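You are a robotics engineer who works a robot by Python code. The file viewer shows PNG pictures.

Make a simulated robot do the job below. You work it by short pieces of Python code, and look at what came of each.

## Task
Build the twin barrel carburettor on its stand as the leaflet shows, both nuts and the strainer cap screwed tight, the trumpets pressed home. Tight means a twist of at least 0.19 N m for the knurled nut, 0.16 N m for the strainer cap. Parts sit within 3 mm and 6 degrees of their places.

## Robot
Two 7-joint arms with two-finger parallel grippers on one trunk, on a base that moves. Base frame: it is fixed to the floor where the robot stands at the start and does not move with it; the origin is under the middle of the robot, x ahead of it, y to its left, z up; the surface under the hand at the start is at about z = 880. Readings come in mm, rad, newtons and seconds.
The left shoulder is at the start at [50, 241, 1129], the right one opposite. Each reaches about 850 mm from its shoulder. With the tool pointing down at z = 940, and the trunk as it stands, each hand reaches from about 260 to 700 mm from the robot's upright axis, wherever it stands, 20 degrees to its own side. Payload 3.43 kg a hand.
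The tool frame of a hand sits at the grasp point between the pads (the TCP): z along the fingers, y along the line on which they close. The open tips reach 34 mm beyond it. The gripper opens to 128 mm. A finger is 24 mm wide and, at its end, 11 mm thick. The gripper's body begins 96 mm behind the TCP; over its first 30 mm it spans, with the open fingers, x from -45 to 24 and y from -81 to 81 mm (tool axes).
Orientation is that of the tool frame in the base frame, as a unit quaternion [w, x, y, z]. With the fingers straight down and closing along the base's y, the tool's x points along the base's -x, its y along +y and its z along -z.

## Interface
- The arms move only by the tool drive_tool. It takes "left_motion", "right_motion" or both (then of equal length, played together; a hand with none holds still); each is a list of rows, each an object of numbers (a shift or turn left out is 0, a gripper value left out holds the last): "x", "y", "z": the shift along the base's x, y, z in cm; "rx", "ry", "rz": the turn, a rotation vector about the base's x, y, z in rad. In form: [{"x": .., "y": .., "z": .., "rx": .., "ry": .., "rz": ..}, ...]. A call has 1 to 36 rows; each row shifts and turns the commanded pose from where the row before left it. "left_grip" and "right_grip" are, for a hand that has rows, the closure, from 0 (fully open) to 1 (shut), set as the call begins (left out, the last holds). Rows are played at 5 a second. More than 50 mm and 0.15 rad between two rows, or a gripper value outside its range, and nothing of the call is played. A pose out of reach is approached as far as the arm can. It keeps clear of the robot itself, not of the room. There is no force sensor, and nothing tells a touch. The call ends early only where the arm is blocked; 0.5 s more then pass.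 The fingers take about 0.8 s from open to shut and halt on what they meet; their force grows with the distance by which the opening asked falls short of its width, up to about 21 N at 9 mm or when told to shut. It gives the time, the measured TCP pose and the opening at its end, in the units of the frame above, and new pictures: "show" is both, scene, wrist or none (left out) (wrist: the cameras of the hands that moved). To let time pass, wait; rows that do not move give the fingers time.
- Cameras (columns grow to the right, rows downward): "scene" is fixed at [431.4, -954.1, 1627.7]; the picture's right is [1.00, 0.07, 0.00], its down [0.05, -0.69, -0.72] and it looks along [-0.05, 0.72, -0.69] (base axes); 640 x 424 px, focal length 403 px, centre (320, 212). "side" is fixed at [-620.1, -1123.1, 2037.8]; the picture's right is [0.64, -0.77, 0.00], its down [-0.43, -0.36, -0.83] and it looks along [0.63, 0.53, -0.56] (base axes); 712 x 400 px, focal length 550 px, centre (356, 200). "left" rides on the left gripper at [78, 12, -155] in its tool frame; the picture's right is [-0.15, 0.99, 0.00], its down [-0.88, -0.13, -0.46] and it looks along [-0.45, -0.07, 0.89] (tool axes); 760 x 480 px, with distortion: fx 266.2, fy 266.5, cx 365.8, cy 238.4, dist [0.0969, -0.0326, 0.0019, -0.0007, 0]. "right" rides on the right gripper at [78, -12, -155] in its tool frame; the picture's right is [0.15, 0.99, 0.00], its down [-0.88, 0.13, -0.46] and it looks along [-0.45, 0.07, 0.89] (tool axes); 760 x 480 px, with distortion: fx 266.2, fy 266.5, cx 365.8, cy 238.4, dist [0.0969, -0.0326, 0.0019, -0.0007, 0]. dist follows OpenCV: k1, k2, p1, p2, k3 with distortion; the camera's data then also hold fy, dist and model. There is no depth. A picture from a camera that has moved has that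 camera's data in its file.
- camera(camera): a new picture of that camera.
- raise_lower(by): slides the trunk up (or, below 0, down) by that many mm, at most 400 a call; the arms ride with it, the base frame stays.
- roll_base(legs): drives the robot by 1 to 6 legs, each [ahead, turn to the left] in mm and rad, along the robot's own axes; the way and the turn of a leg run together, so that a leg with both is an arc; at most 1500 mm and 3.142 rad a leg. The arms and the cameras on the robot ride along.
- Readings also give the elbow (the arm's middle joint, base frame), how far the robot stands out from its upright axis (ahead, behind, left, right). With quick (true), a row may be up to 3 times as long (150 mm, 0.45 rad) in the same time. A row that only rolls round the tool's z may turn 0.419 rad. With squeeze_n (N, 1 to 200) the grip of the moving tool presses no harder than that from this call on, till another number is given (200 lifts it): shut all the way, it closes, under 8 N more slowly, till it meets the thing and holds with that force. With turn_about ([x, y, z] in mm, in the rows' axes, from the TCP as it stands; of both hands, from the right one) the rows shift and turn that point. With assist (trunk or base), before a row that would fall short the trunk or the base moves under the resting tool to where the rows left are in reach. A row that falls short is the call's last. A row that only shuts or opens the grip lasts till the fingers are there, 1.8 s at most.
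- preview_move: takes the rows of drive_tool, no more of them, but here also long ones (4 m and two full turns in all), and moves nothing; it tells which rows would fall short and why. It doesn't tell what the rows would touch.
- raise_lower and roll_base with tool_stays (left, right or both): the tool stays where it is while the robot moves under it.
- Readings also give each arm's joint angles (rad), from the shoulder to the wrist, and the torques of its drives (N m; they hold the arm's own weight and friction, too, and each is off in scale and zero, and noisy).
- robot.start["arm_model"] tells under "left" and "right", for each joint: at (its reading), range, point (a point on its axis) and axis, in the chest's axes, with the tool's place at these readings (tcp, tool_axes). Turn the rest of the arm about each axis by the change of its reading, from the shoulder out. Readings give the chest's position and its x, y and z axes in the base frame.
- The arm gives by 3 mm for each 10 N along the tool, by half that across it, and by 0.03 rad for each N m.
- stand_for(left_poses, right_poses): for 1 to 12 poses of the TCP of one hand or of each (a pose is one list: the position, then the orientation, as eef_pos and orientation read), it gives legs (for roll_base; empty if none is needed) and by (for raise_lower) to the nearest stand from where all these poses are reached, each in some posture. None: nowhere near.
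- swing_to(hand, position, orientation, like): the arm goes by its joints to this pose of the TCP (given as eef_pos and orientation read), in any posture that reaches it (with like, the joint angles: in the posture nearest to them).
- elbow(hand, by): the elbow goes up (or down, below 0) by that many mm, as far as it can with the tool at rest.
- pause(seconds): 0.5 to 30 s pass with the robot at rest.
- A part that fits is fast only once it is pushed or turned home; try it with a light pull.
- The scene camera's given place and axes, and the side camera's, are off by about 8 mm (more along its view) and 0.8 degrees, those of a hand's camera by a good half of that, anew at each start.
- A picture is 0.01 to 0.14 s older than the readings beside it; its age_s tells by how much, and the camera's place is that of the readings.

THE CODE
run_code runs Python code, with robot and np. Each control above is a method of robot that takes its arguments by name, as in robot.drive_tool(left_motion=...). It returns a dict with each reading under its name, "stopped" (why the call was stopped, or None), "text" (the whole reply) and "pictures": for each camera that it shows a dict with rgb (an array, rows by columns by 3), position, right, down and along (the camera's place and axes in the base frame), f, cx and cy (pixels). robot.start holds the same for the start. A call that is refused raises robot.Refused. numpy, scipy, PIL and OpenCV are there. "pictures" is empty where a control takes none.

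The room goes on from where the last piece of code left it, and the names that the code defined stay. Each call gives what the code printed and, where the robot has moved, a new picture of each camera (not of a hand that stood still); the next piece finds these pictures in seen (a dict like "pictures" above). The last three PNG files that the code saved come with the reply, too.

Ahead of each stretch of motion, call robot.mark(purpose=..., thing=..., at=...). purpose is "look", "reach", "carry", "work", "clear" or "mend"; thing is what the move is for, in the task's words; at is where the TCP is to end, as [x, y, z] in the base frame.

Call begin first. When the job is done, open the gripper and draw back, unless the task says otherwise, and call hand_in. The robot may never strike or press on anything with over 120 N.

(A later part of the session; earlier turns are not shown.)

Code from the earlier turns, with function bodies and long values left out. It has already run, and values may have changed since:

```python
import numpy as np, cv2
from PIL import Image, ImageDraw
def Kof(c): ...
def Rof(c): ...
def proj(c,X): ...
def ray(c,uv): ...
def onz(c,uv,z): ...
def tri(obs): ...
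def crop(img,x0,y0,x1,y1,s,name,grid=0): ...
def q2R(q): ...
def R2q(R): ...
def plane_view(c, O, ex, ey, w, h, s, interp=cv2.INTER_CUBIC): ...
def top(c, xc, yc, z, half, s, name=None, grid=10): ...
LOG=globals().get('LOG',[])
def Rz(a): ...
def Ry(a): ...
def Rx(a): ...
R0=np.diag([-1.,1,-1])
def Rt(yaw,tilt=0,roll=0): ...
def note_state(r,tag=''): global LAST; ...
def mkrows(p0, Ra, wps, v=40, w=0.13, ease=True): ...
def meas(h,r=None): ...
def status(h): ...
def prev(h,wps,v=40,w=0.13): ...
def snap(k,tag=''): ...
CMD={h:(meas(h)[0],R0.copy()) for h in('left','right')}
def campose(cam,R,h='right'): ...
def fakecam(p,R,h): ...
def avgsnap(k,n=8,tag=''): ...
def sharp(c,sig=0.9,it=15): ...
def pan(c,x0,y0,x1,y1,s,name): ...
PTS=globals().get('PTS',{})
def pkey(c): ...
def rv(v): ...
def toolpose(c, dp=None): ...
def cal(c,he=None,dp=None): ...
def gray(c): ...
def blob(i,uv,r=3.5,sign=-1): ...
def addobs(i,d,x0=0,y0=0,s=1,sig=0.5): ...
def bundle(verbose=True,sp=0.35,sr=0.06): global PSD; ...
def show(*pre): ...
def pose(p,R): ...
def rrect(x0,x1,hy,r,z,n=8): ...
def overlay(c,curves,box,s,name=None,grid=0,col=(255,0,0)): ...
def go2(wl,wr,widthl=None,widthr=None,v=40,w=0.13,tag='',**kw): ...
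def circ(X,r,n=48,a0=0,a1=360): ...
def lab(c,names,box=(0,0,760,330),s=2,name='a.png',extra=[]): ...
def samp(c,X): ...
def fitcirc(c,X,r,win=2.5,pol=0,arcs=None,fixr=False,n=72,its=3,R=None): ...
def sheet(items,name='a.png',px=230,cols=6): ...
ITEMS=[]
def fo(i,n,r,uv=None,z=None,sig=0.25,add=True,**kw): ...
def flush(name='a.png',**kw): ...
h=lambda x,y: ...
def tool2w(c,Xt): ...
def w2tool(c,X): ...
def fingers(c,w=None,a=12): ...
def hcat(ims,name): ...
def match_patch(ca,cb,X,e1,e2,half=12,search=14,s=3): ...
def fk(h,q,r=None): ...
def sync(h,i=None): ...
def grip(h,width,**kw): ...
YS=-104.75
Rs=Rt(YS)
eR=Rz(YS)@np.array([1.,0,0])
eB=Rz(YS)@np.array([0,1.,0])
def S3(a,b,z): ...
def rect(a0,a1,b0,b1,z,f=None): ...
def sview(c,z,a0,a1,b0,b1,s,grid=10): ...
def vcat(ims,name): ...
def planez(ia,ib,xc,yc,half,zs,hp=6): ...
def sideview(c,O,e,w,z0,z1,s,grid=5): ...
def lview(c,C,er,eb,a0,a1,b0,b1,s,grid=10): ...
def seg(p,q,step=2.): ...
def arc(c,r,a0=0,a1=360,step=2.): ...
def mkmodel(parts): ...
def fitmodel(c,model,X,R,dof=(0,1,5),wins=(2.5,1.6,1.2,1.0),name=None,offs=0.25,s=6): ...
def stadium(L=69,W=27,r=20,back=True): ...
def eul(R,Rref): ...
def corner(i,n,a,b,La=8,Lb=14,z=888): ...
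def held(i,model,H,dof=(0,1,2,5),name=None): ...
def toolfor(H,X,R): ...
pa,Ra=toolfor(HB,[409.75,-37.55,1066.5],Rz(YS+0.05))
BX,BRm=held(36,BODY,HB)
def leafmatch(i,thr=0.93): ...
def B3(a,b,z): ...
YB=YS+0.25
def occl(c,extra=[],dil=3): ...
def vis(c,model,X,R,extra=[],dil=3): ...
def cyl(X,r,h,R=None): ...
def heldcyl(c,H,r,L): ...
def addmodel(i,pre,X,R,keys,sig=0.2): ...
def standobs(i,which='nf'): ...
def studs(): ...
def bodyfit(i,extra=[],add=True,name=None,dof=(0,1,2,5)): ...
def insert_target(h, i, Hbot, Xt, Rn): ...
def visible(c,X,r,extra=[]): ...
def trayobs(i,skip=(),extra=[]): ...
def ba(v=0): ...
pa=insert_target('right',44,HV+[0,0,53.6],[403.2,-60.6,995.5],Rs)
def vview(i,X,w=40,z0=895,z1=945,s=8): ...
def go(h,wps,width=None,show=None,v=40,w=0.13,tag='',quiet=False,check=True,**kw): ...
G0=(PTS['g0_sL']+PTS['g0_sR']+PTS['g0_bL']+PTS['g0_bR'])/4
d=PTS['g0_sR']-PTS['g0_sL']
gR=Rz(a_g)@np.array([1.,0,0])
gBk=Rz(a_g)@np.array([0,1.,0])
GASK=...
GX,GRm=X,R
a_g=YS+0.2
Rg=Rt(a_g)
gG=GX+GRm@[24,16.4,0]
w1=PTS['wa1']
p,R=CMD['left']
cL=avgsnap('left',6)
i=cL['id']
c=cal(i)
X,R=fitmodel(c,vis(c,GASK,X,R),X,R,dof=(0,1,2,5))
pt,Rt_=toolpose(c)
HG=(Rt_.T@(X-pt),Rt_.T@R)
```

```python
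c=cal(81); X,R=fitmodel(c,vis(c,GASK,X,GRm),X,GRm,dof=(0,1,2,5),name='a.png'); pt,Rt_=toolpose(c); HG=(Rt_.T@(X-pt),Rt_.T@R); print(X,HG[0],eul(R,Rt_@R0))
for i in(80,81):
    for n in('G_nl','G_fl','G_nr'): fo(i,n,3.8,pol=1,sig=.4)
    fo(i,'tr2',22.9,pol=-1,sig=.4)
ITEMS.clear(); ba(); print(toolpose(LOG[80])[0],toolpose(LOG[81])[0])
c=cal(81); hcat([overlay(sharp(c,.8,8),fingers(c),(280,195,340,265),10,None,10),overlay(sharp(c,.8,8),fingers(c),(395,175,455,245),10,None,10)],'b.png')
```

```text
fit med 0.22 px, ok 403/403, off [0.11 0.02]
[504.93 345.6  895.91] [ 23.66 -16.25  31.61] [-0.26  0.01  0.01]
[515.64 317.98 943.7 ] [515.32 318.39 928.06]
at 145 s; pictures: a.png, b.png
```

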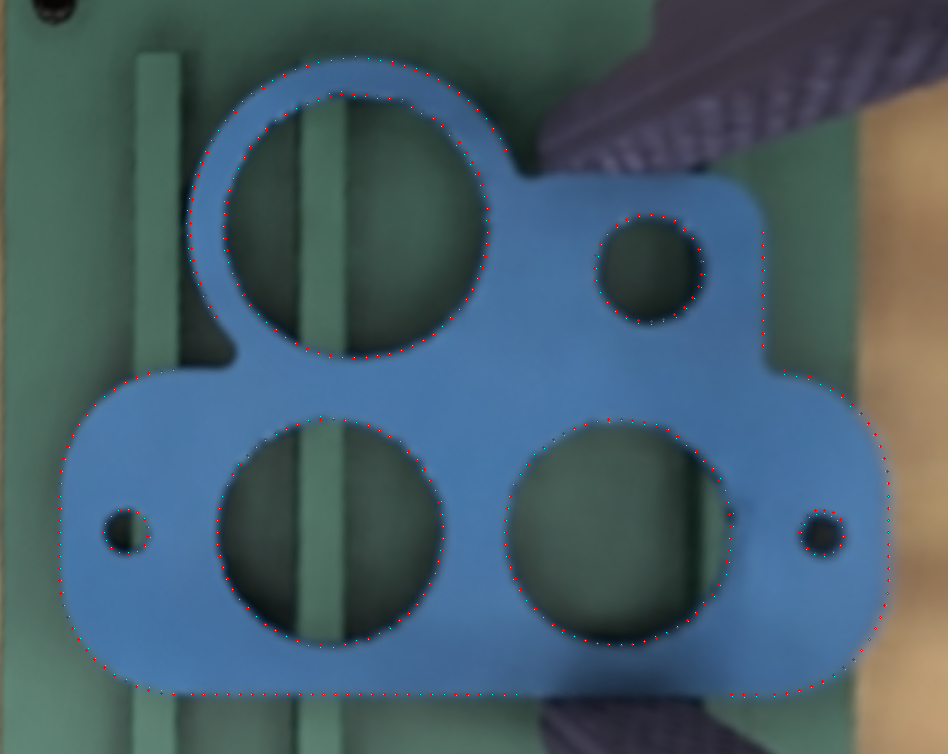

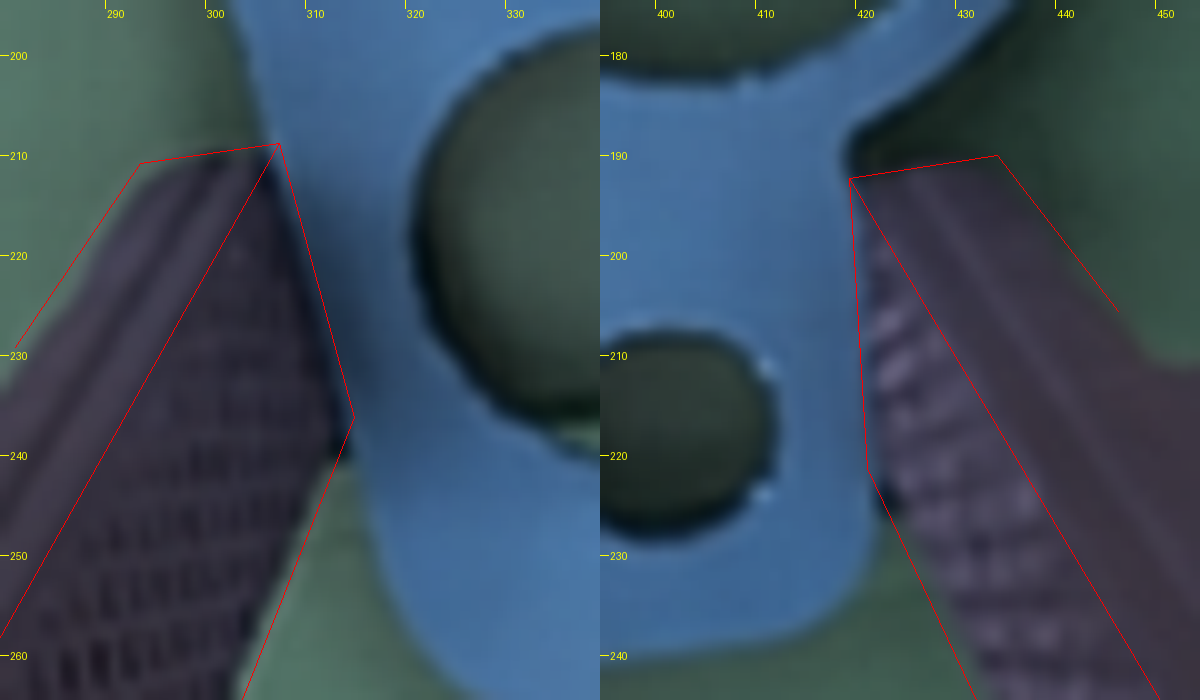

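```python
import inspect
e=avgsnap('left',6); print(e['id']); Image.fromarray(e['rgb']).resize((1520,960),Image.LANCZOS).save('l.png')
s=avgsnap('scene',6); print(s['id']); Image.fromarray(s['rgb']).resize((1280,848),Image.LANCZOS).save('s.png')
status('left');status('right'); print(CMD['left'][0],HG)
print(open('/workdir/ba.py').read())
```

```text
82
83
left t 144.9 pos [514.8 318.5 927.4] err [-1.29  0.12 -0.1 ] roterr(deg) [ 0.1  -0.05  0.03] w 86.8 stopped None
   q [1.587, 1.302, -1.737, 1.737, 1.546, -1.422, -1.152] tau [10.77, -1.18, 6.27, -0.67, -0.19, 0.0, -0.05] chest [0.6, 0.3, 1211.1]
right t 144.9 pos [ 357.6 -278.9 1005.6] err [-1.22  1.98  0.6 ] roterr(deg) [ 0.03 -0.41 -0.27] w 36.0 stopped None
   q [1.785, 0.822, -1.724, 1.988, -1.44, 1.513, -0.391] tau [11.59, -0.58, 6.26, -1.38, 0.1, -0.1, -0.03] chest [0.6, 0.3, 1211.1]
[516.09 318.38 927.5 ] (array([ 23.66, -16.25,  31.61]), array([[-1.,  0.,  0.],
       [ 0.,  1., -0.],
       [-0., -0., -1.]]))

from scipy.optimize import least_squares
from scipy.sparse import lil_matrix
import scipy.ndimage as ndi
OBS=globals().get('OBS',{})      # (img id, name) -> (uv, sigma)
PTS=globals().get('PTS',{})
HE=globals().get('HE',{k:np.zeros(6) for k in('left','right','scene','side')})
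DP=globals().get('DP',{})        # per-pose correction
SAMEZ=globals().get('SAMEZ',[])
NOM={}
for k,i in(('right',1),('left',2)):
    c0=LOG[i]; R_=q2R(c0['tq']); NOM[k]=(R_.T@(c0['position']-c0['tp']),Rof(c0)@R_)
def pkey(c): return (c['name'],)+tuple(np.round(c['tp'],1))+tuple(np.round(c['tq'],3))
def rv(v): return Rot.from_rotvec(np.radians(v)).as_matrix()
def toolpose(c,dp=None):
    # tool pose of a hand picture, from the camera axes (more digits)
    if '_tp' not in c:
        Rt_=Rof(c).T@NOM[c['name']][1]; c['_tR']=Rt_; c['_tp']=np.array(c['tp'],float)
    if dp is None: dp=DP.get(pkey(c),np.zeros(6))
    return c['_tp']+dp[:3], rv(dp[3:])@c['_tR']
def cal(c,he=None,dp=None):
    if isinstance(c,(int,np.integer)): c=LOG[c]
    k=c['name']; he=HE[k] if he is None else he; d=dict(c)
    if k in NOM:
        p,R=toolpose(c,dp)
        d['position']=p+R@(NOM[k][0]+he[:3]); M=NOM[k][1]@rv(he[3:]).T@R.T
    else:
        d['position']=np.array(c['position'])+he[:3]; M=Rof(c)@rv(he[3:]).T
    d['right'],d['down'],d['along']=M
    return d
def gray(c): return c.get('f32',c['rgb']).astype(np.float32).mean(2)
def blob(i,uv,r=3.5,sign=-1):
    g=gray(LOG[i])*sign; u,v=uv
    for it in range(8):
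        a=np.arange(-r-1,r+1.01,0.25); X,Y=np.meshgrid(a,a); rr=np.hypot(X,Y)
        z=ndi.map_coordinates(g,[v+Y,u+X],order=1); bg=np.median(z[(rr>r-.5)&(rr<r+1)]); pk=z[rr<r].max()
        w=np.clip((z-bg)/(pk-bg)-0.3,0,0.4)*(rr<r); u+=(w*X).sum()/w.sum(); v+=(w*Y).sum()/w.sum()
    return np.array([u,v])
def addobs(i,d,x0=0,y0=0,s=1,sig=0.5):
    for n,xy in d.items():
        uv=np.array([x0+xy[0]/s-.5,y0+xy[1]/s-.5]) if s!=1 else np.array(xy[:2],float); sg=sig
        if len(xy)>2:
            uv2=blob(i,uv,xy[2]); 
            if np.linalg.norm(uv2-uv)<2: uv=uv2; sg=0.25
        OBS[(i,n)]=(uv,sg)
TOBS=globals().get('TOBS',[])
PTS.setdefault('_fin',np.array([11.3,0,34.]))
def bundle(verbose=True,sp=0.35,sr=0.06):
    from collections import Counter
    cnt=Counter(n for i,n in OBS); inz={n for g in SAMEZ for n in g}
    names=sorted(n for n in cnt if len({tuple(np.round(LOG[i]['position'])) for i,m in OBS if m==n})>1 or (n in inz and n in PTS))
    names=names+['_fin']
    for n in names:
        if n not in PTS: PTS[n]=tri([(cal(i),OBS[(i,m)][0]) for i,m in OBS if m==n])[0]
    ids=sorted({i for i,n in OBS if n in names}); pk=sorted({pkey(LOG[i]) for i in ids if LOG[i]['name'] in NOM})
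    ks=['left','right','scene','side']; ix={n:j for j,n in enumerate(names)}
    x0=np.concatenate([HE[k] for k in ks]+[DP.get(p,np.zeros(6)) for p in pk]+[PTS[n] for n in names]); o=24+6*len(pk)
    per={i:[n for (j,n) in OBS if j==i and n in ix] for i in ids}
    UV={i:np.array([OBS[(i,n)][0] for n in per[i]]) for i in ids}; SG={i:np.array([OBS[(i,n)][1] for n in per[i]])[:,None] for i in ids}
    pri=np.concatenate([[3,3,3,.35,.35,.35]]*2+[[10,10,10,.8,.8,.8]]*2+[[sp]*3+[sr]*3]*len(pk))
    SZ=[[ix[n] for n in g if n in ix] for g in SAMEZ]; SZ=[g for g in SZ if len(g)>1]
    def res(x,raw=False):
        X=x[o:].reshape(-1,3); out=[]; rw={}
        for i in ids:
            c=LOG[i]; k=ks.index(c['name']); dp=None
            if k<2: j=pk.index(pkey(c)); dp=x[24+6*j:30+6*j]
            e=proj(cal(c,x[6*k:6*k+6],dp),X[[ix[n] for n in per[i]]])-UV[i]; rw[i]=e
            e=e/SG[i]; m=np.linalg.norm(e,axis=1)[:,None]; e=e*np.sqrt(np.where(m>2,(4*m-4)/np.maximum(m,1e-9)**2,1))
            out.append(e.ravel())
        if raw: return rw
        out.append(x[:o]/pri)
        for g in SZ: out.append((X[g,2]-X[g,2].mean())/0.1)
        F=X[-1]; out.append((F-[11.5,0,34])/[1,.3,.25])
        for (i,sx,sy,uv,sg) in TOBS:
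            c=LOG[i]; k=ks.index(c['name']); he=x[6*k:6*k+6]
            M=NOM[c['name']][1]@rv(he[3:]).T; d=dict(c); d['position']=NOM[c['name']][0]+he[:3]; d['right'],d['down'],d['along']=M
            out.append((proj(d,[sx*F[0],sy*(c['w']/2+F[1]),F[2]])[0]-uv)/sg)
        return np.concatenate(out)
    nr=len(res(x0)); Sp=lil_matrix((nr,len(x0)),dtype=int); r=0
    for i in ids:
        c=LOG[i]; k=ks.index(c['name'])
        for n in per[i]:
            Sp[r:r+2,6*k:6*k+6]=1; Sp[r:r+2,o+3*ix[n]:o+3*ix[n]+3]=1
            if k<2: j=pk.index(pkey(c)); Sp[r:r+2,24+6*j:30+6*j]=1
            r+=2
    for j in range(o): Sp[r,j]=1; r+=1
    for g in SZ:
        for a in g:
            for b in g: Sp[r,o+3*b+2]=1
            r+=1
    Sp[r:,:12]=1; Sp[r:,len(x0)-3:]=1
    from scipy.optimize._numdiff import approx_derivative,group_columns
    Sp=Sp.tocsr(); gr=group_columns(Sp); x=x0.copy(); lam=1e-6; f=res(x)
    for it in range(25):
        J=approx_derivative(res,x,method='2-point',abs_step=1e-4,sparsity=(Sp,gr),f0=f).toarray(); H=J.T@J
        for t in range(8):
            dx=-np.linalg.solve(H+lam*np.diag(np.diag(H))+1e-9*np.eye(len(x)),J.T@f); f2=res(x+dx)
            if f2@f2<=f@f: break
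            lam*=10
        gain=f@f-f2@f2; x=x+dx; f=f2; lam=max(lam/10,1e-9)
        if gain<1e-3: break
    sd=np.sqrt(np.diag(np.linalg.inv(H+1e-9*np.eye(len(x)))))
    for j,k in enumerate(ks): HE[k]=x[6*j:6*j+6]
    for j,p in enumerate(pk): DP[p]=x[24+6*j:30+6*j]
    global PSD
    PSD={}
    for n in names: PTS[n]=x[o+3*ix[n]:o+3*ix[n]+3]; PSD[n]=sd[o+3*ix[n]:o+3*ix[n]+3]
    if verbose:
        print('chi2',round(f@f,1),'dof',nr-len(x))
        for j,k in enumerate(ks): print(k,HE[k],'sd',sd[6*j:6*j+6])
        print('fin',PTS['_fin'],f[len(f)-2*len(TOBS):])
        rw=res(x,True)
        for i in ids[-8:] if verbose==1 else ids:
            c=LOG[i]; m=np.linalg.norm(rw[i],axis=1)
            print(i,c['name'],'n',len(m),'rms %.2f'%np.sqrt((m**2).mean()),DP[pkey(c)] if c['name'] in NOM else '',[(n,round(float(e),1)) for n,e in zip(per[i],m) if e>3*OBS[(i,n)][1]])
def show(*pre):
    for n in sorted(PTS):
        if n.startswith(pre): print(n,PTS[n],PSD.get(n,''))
at 145 s; pictures: l.png, s.png
```

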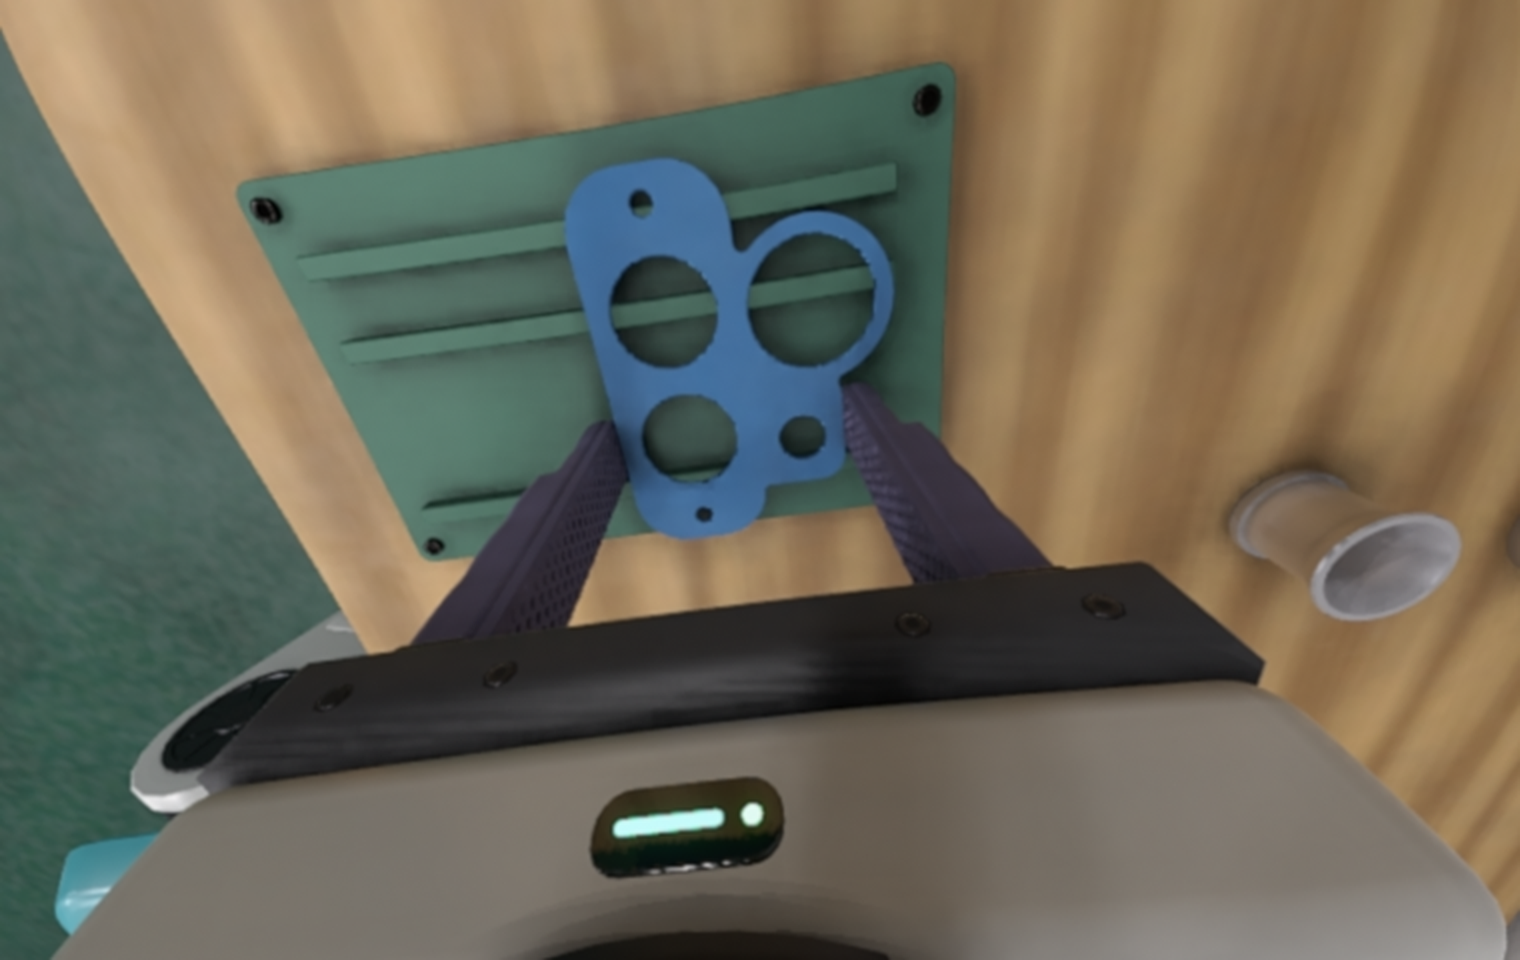

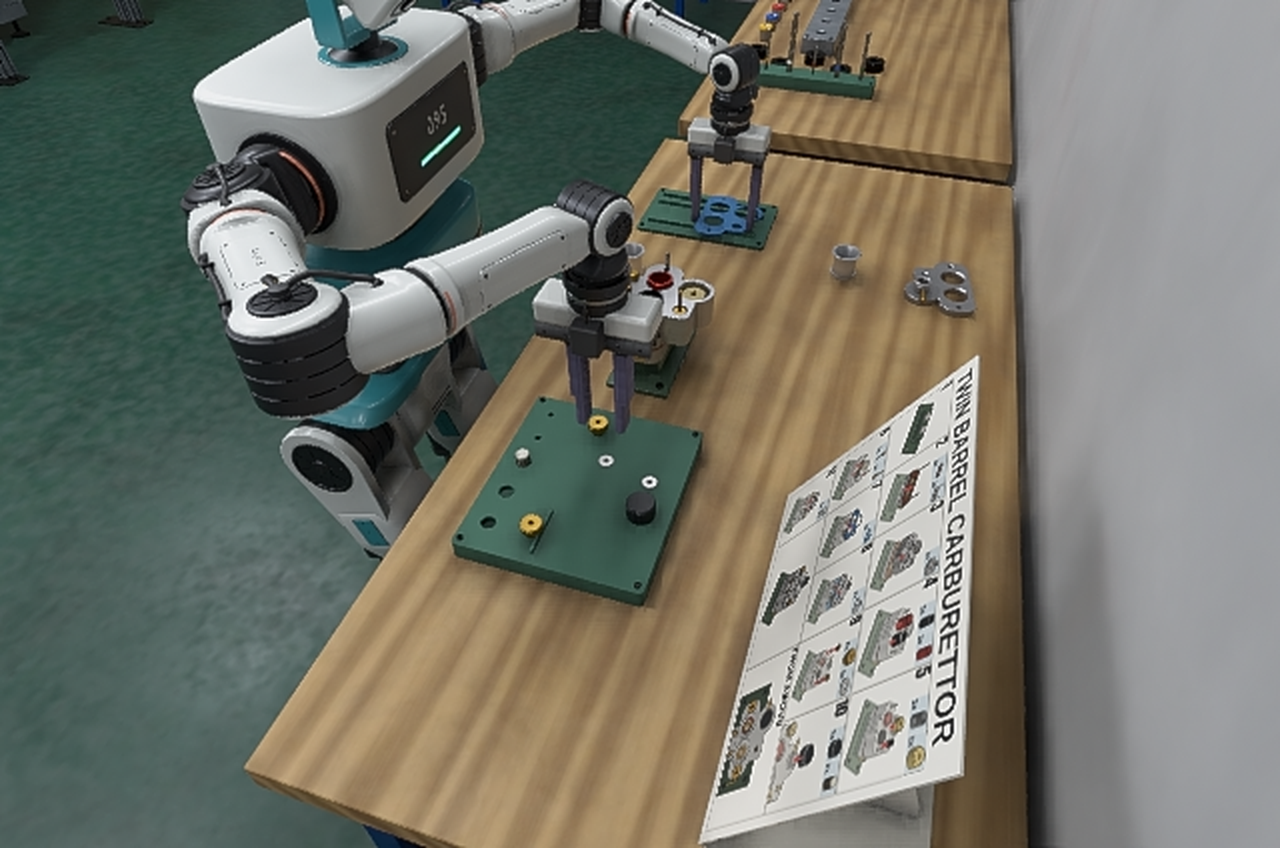

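```python
sync('left')
pa,Ra=toolfor(HG,[409.5,-37.5,1026.5],Rz(YB)); print(pa)
robot.mark(purpose='carry',thing='blue gasket',at=[float(pa[0]),float(pa[1]),1040.])
p=CMD['left'][0]
go('left',[(p+[0,0,6],None,6),(p+[0,0,24],None,18)])
e=avgsnap('left',6); print(e['id'])
X,R=held(e['id'],vis(cal(e['id']),GASK,*( (lambda pt,Rt_:(pt+Rt_@HG[0],Rt_@HG[1]))(*toolpose(e)))),HG,dof=(0,1,2,3,4,5),name='a.png')
```

```text
[ 419.3   -64.62 1057.99]
left t 145.8 pos [515.1 318.8 950.2] err [ 0.3  0.3 -1.2] roterr(deg) [ 0.02  0.16 -0.16] w 86.6 stopped None
   q [1.62, 1.312, -1.705, 1.745, 1.566, -1.485, -1.155] tau [10.99, -1.75, 6.44, -1.02, -0.14, -0.06, -0.06] chest [0.7, 0.3, 1211.1]
84
   fit med 0.23 px, ok 403/403, off [ 0.1  -0.03]
   in tool [ 23.74 -16.35  31.85] [ 0.88 -0.46  0.09]
at 146 s; pictures: scene, left, side, a.png
```

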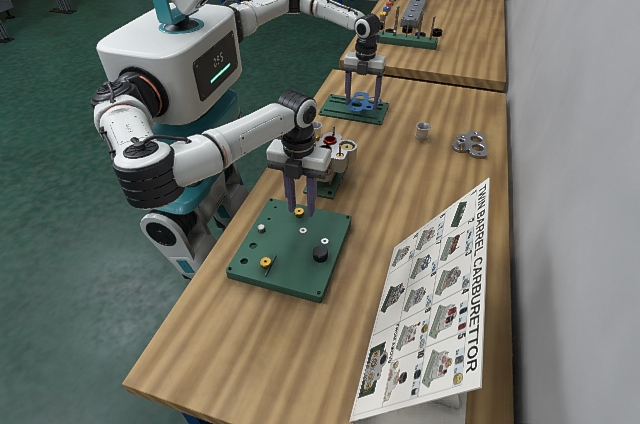

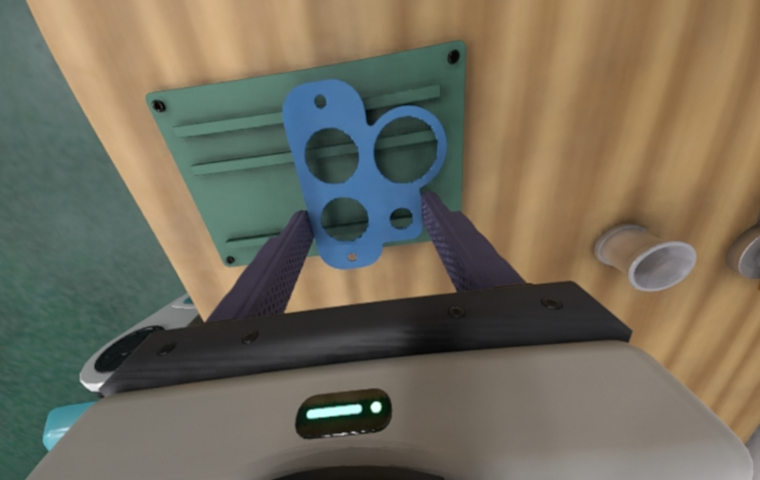

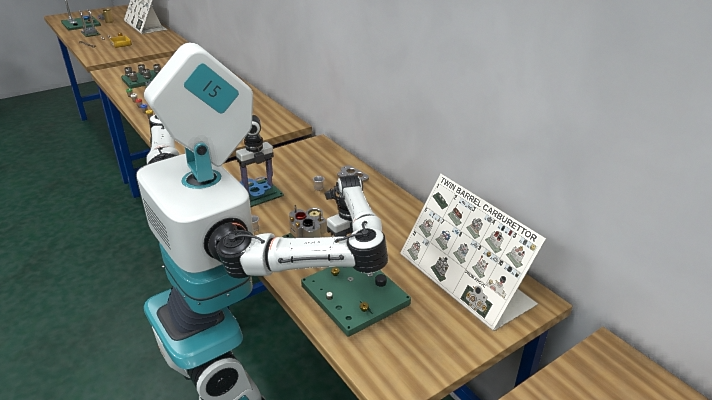

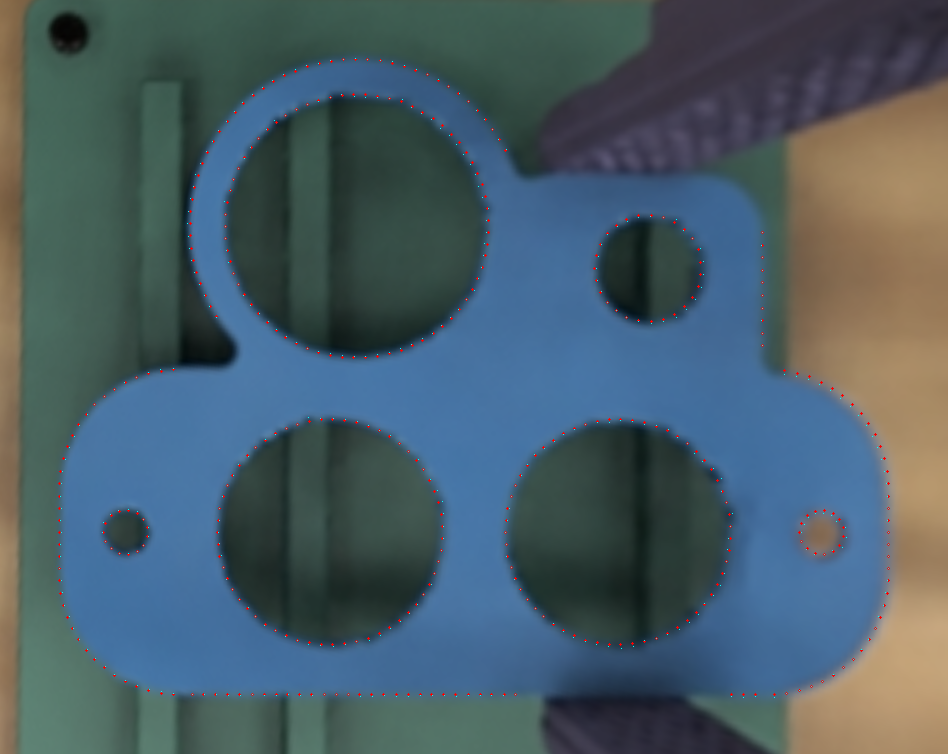

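```python
HG=(np.array([23.7,-16.3,31.75]),HG[1])
pa,Ra=toolfor(HG,[409.5,-37.5,1026.5],Rz(YB))
p=CMD['left'][0]
go('left',[([500,270,1015],Ra,35),([470,170,1066],Ra,38),([428,-20,1074],Ra,40),(pa+[1,6,8],Ra,22),(pa,Ra,8),(pa,Ra)])
e=avgsnap('left',8); print(e['id'])
def heldv(i,model,H,extra=[],**kw):
    pt,Rt_=toolpose(LOG[i]); return held(i,vis(cal(i),model,pt+Rt_@H[0],Rt_@H[1],extra),H,**kw)
Xg,Rg=heldv(e['id'],GASK,HG,dof=(0,1,2,3,4,5),name='a.png'); print(Xg,eul(Rg,Rz(YB)))
Image.fromarray(sharp(e)['rgb'][0:330,200:560]).resize((1440,1320),Image.LANCZOS).save('l.png')
```

```text
left t 149.2 pos [ 420.   -64.2 1056.4] err [ 0.66  0.47 -1.73] roterr(deg) [0.01 0.22 0.13] w 86.6 stopped None
   q [1.815, 0.33, -1.597, 1.684, 1.808, -1.602, -0.234] tau [15.18, -0.17, 6.49, -1.79, -0.2, 0.09, -0.05] chest [0.0, -0.9, 1209.9]
85
   fit med 0.22 px, ok 403/403, off [ 0.12 -0.11]
   in tool [ 23.7  -16.35  32.34] [ 0.92 -1.08 -0.02]
[ 410.08  -36.98 1024.23] [-1.18 -0.63  0.07]
at 149 s; pictures: scene, left, side, a.png, l.png
```

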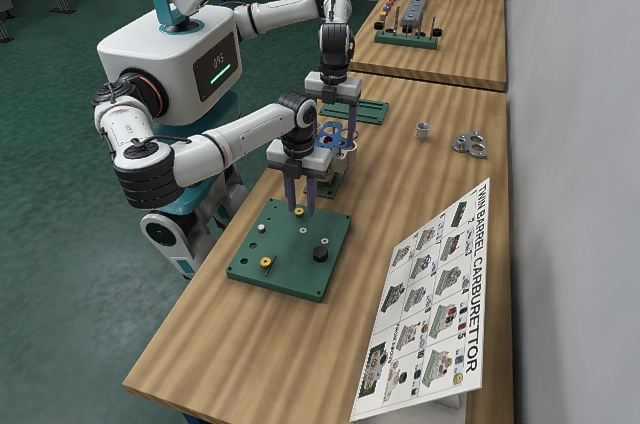

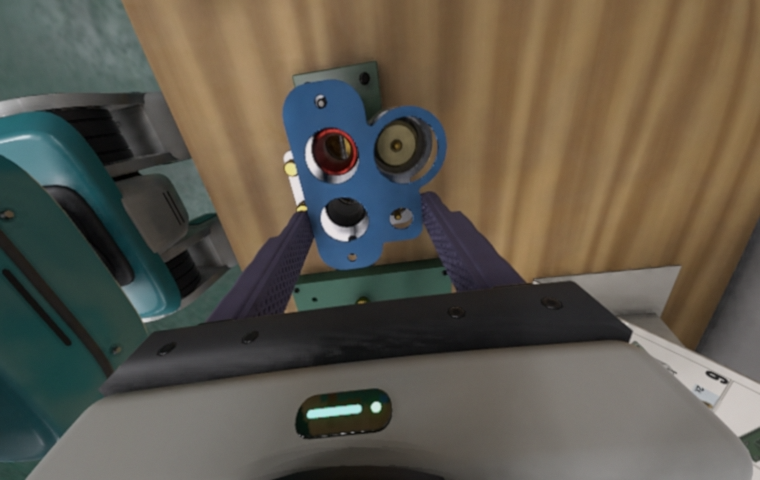

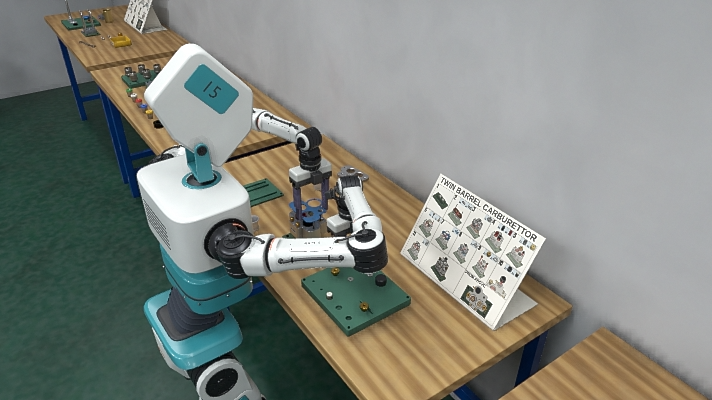

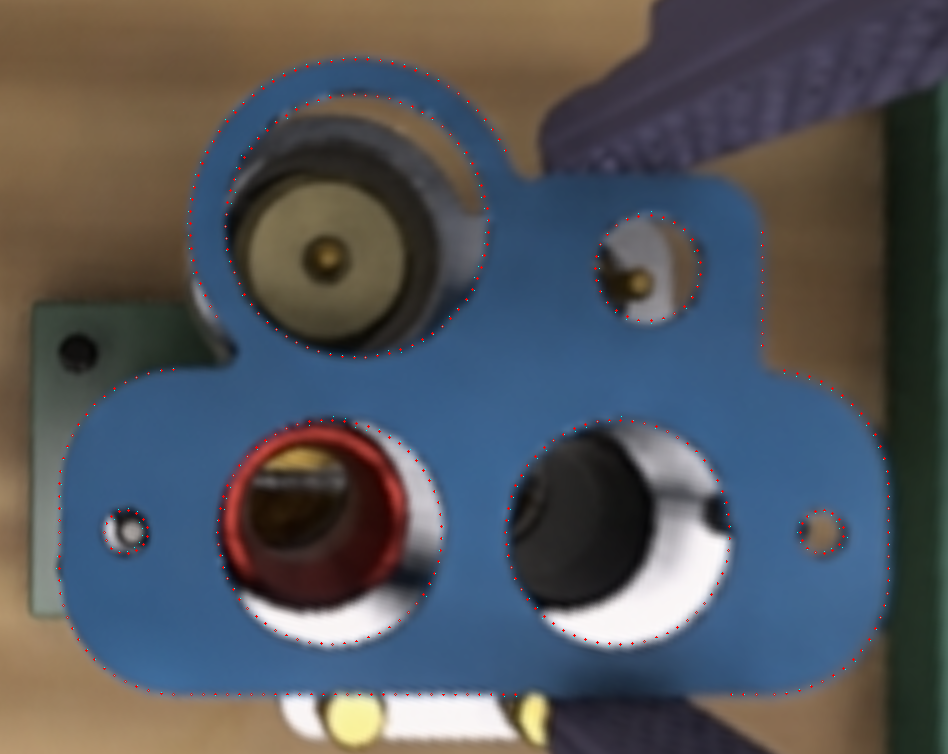

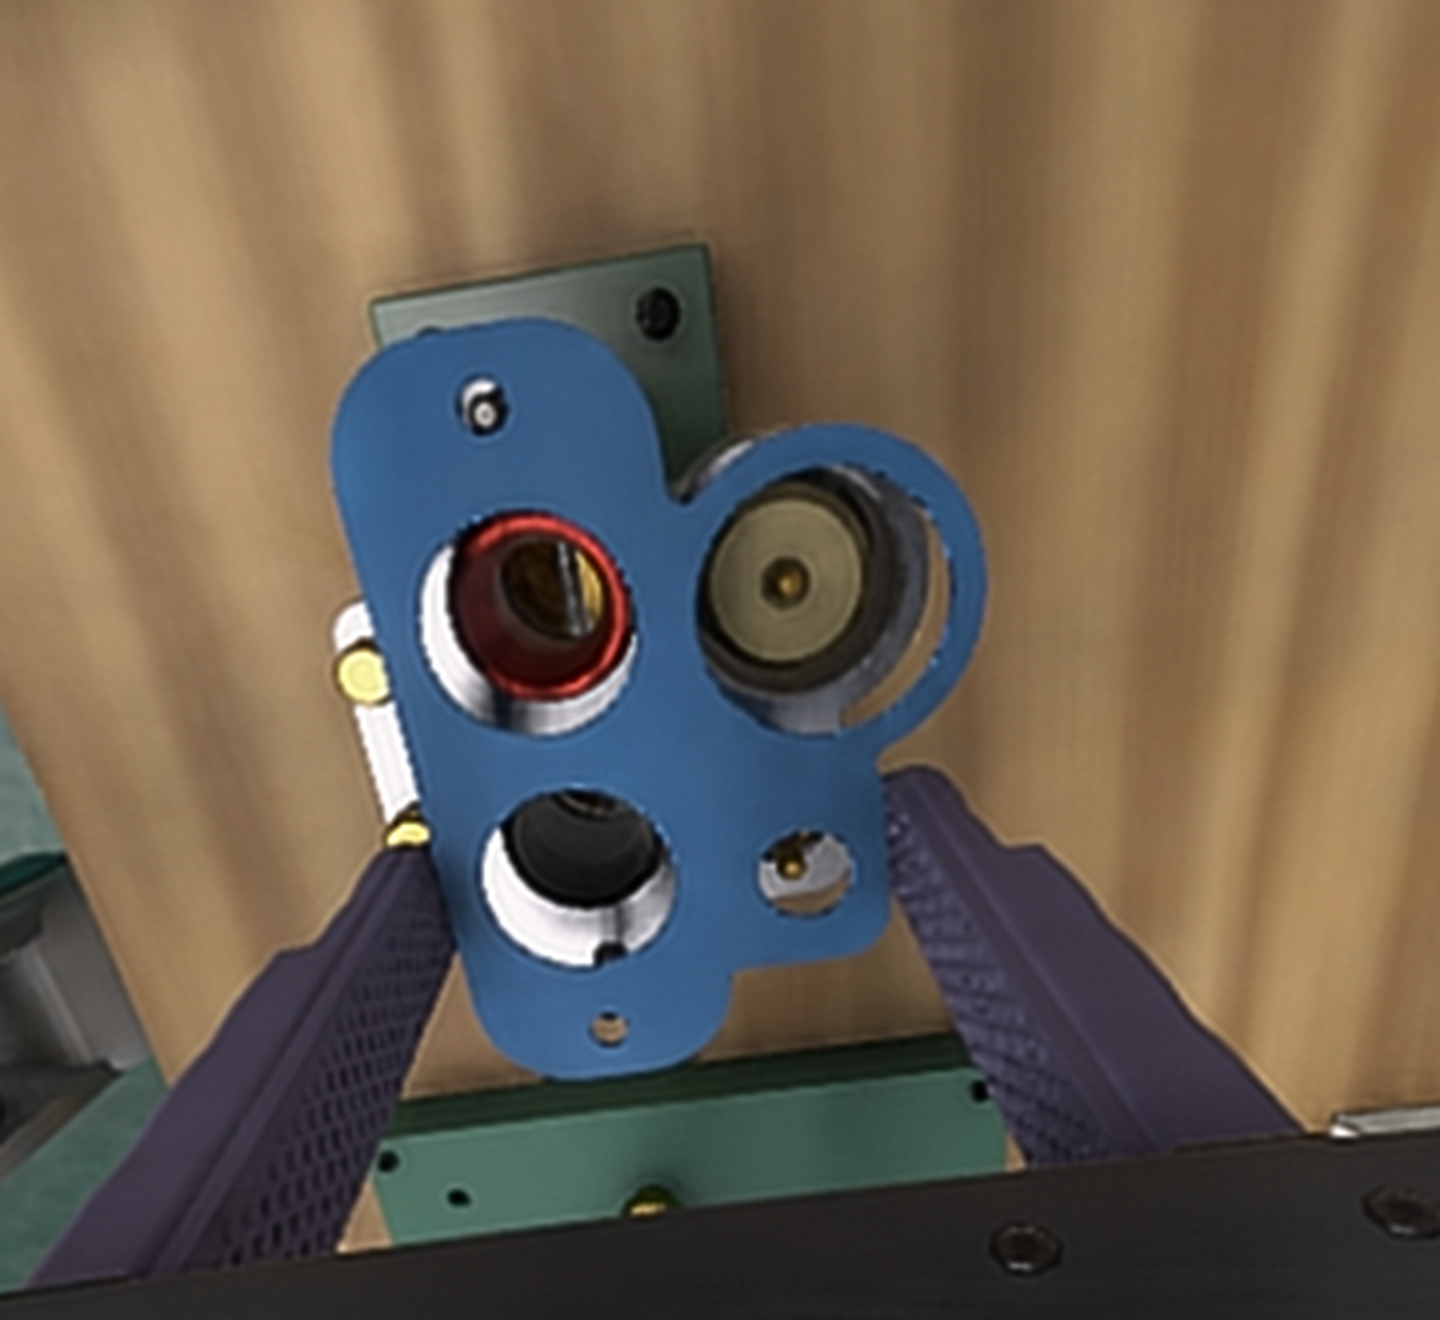

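```python
c=cal(85)
def bc(P): 
    d=np.array(P)-np.array(BX); return np.array([d@eR,d@eB,P[2]])
uvL=blob(85,[200+484/4-.5,413/4-.5],2.6,sign=1); uvP=blob(85,[200+793/4-.5,864/4-.5],2.6,sign=1)
tL=onz(c,uvL,1016)[0]; tP=onz(c,uvP,1019)[0]
print('stud',tL,bc(tL),'rod',tP,bc(tP))
for n,p in dict(L=(-58,0,0),R=(58,0,0),P=(29,44,0)).items(): q=Xg+Rg@p; print(n,q,bc(q))
Xv,r,_,E=fitcirc(c,B3(-24,0,998),17.3,win=1.5,arcs=[(170,400)]); print('red',Xv,r,bc(Xv)); ITEMS.append((c,Xv,r,E,'red'))
Xv,r,_,E=fitcirc(c,B3(-18,-35,1004.5),6.2,win=1.5,arcs=[(90,250)],fixr=True); print('jet',Xv,r,bc(Xv)); ITEMS.append((c,Xv,r,E,'jet'))
flush(px=400)
print(BX,eR,eB, [ (n,PTS[n]) for n in PTS if 'tip' in n])
```

```text
stud [ 423.31   18.72 1016.  ] [ -58.25   -0.5  1016.  ] rod [ 442.83  -80.55 1019.  ] [  32.78   43.65 1019.  ]
L [ 424.54   19.18 1023.23] [ -59.01    0.57 1023.23]
R [ 395.62  -93.14 1025.22] [  56.97    1.2  1025.22]
P [ 445.45  -76.02 1025.42] [  27.73   45.04 1025.42]
red [414.9  -14.85 998.  ] 17.65565146607166 [-23.65  -0.08 998.  ]
jet [ 380.09  -12.1  1004.5 ] 6.2 [ -17.45  -34.45 1004.5 ]
[408.96 -37.74 991.  ] [-0.25 -0.97  0.  ] [ 0.97 -0.25  0.  ] [('tipL', array([ 424.18,   18.9 , 1017.43])), ('tipR', array([ 394.87,  -92.93, 1017.43]))]
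at 149 s; pictures: a.png
```

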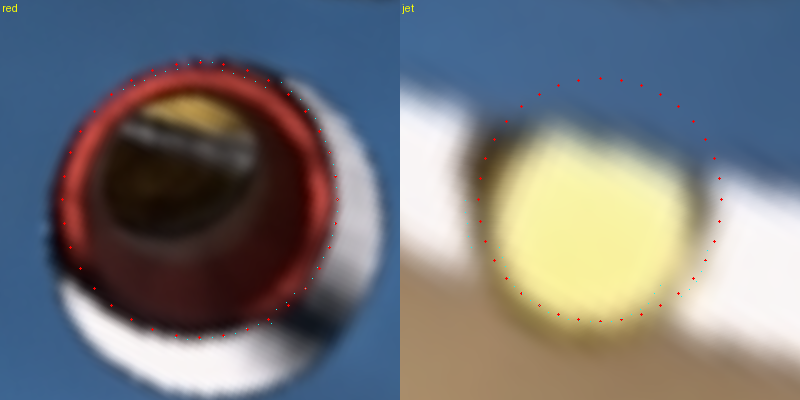

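```python
p=CMD['left'][0]+0.9*eR-0.85*eB+[0,0,-3.0]
go('left',[(p,None),(p,None)])
e=avgsnap('left',8); i=e['id']; print(i); c=cal(i)
Xg,Rg=heldv(i,GASK,HG,dof=(0,1,2,3,4,5),name='a.png'); print(Xg,eul(Rg,Rz(YB)))
uvL=blob(i,proj(c,tL)[0],2.6,sign=1); uvP=blob(i,proj(c,tP)[0],2.6,sign=1)
tL=onz(c,uvL,1016)[0]; tP=onz(c,uvP,1019)[0]
print('stud',tL,bc(tL),'rod',tP,bc(tP))
for n,p in dict(L=(-58,0,0),R=(58,0,0),P=(29,44,0)).items(): q=Xg+Rg@p; print(n,q,bc(q))
Xv,r,_,E=fitcirc(c,B3(-24,0,998),17.3,win=1.5,arcs=[(170,400)]); print('red',Xv,r,bc(Xv))
```

```text
left t 149.9 pos [ 419.1  -63.4 1055.4] err [0.81 1.93 0.27] roterr(deg) [-0.01  0.06  0.12] w 86.6 stopped None
   q [1.812, 0.328, -1.6, 1.688, 1.803, -1.595, -0.23] tau [14.19, -1.01, 6.55, -2.15, -0.19, 0.06, -0.02] chest [-0.1, -0.7, 1209.9]
86
   fit med 0.24 px, ok 403/403, off [ 0.15 -0.01]
   in tool [ 23.67 -16.32  32.47] [ 0.74 -1.09 -0.05]
[ 409.3   -36.29 1023.  ] [-1.31 -0.57 -0.02]
stud [ 423.19   20.62 1016.  ] [ -60.06   -1.1  1016.  ] rod [ 442.72  -79.7  1019.  ] [  31.98   43.33 1019.  ]
L [ 423.84   19.84 1021.86] [ -59.47   -0.27 1021.86]
R [ 394.75  -92.43 1024.14] [  56.51    0.18 1024.14]
P [ 444.61  -75.39 1024.25] [  27.33   44.06 1024.25]
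red [414.29 -13.59 998.  ] 17.400339804396943 [-24.71  -1.   998.  ]
at 150 s; pictures: scene, left, side, a.png
```

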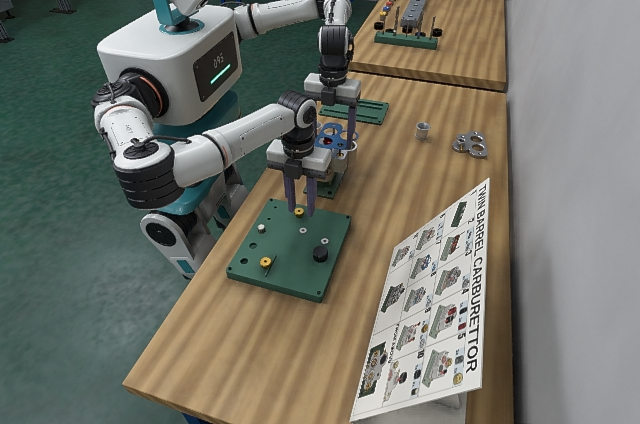

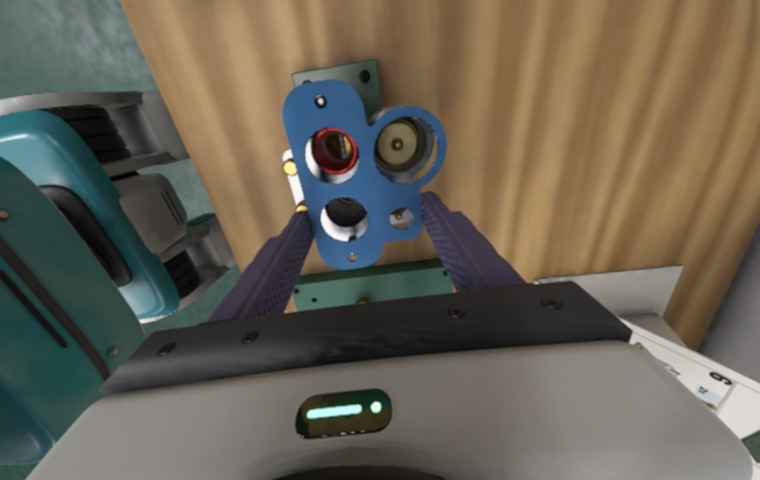

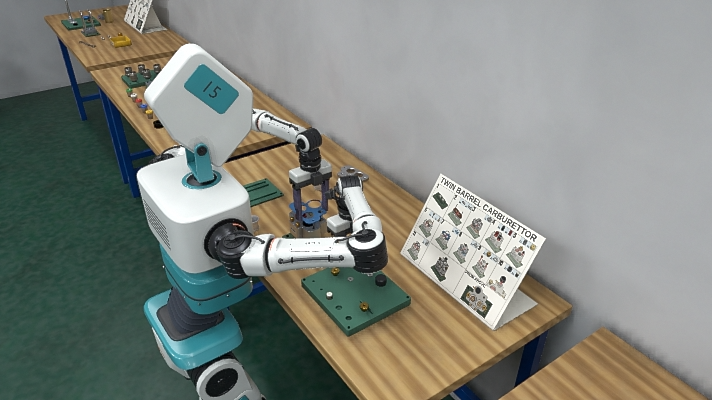

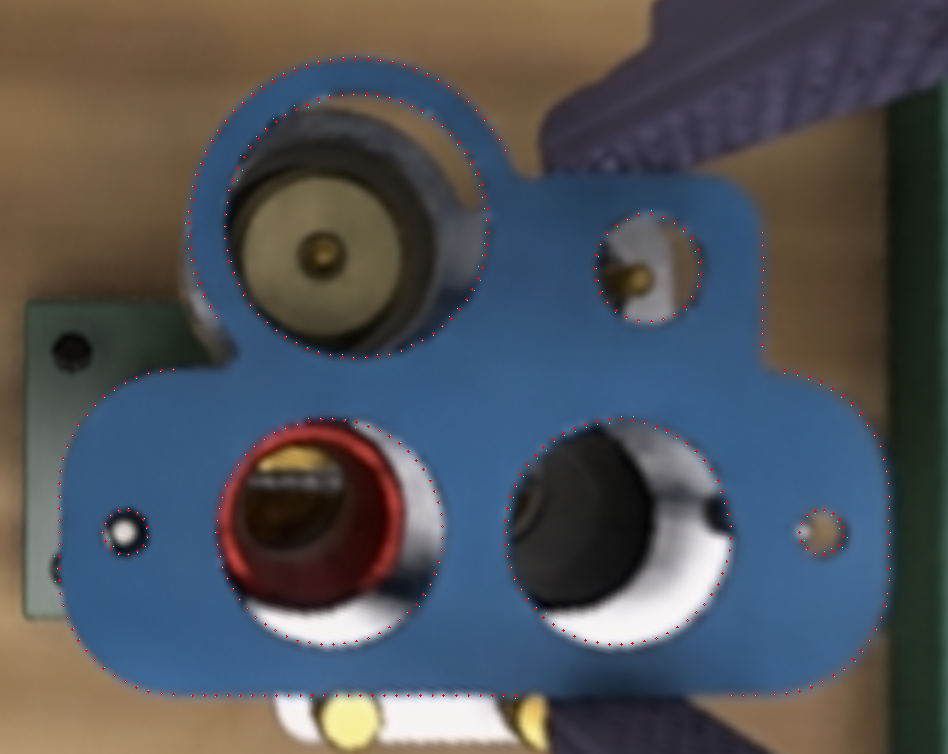

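```python
p=CMD['left'][0]-0.6*eB
go('left',[(p+[0,0,-2],None),(p+[0,0,-8],None,3),(p+[0,0,-14.5],None,4),(p+[0,0,-14.5],None)])
e=avgsnap('left',8); i=e['id']; print(i); c=cal(i)
Xg,Rg=heldv(i,GASK,HG,dof=(0,1,2,3,4,5),name='a.png'); print(Xg,bc(Xg),eul(Rg,Rz(YB)))
Xv,r,_,E=fitcirc(c,B3(-24,0,998),17.3,win=1.5,arcs=[(170,400)]); print('red',Xv,r,bc(Xv))
```

```text
left t 151.2 pos [ 418.1  -65.2 1040.8] err [ 0.39 -0.03  0.17] roterr(deg) [-0.01  0.06  0.22] w 86.6 stopped None
   q [1.787, 0.328, -1.614, 1.698, 1.778, -1.576, -0.222] tau [14.87, 0.14, 6.44, -1.64, -0.21, 0.1, -0.04] chest [-0.1, -0.7, 1209.9]
87
   fit med 0.27 px, ok 403/403, off [ 0.16 -0.18]
   in tool [ 23.56 -16.28  32.3 ] [ 1.01 -0.95  0.22]
[ 408.15  -38.2  1008.63] [   0.65   -0.67 1008.63] [-1.17 -0.74  0.43]
red [414.12 -15.45 998.  ] 17.24345908168833 [-22.87  -0.68 998.  ]
at 151 s; pictures: scene, left, side, a.png
```

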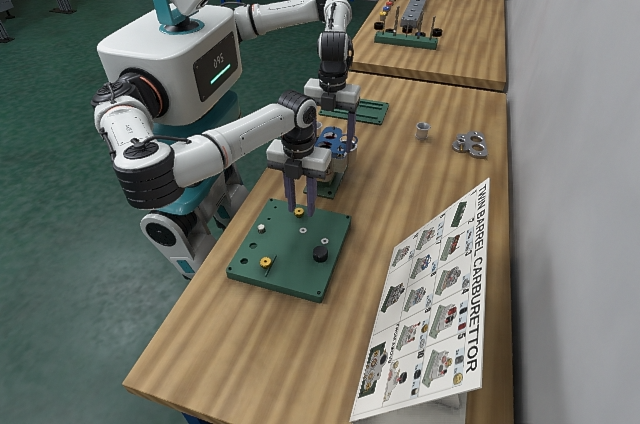

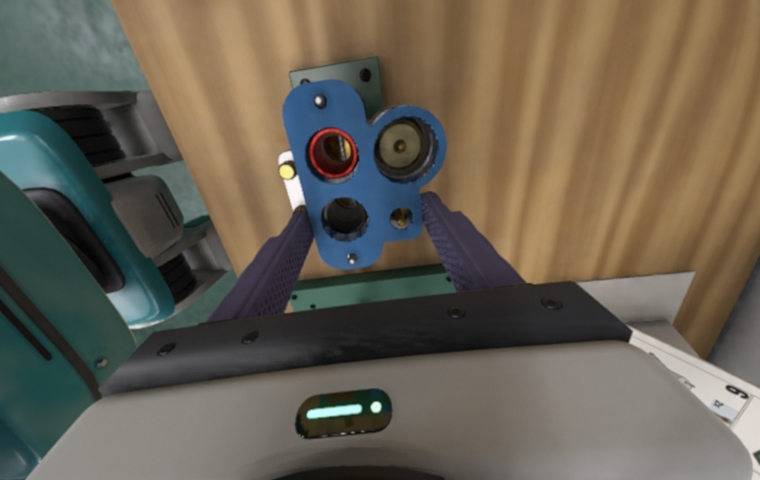

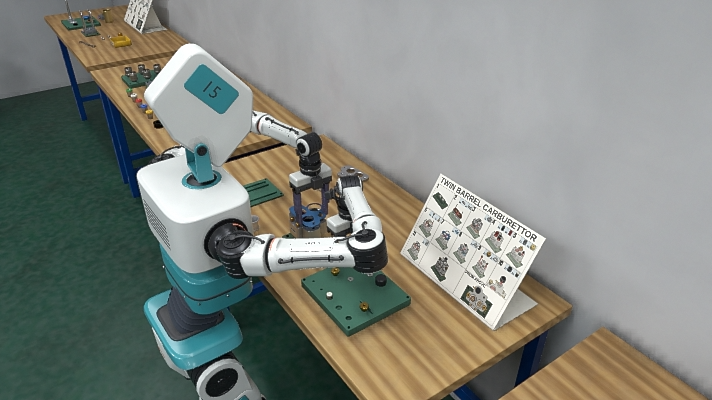

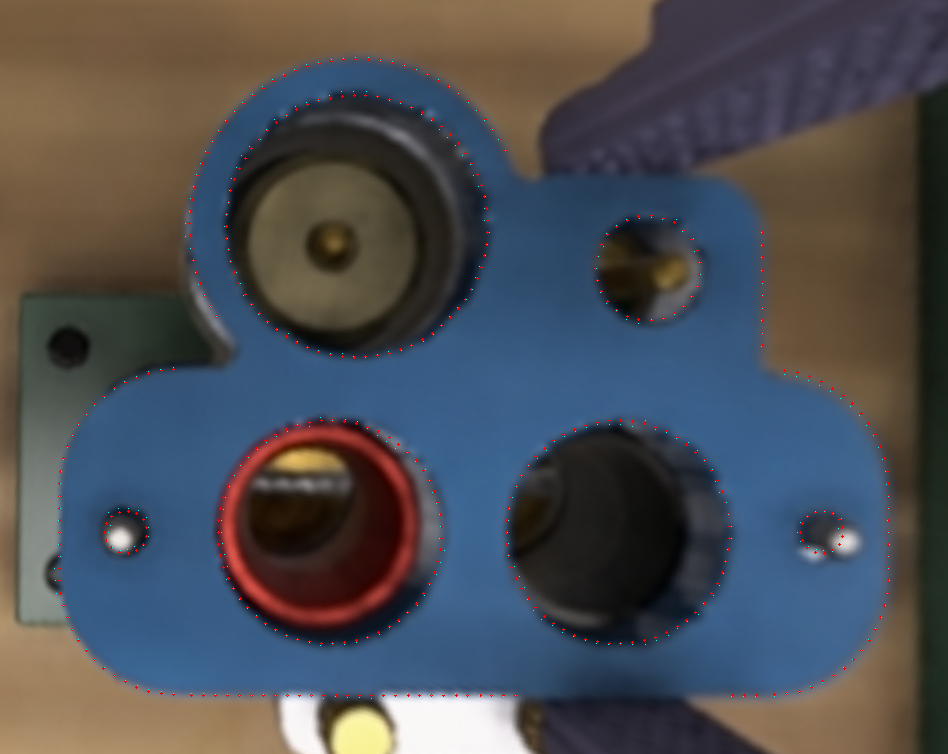

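```python
robot.mark(purpose='clear',thing='blue gasket',at=[418.,-65.,1075.])
grip('left',100,squeeze_n=200)
e=avgsnap('left',8); i=e['id']; print(i); c=cal(i)
X0=np.array(BX)+[0,0,2]
Xg,Rg=fitmodel(c,vis(c,GASK,X0,Rz(YB),studs()+[cyl(B3(s*24,0,998),17.7,7) for s in(-1,1)],2),X0,Rz(YB),dof=(0,1,2,3,4,5),name='a.png'); print(Xg,bc(Xg),eul(Rg,Rz(YB)))
Image.fromarray(sharp(e)['rgb'][40:300,240:500]).resize((1300,1300),Image.LANCZOS).save('l.png')
```

```text
left t 152.0 pos [ 420.3  -64.6 1039.8] err [ 2.59  0.57 -0.83] roterr(deg) [-0.01  0.06  0.22] w 100.7 stopped None
   q [1.785, 0.328, -1.614, 1.695, 1.777, -1.576, -0.225] tau [15.15, -0.24, 6.52, -1.95, -0.17, 0.0, -0.07] chest [-0.1, -0.7, 1209.9]
88
   fit med 0.16 px, ok 279/279, off [ 0.55 -0.37]
[409.26 -36.55 988.83] [ -1.22  -0.01 988.83] [-1.42 -1.12  0.05]
at 152 s; pictures: scene, left, side, a.png, l.png
```

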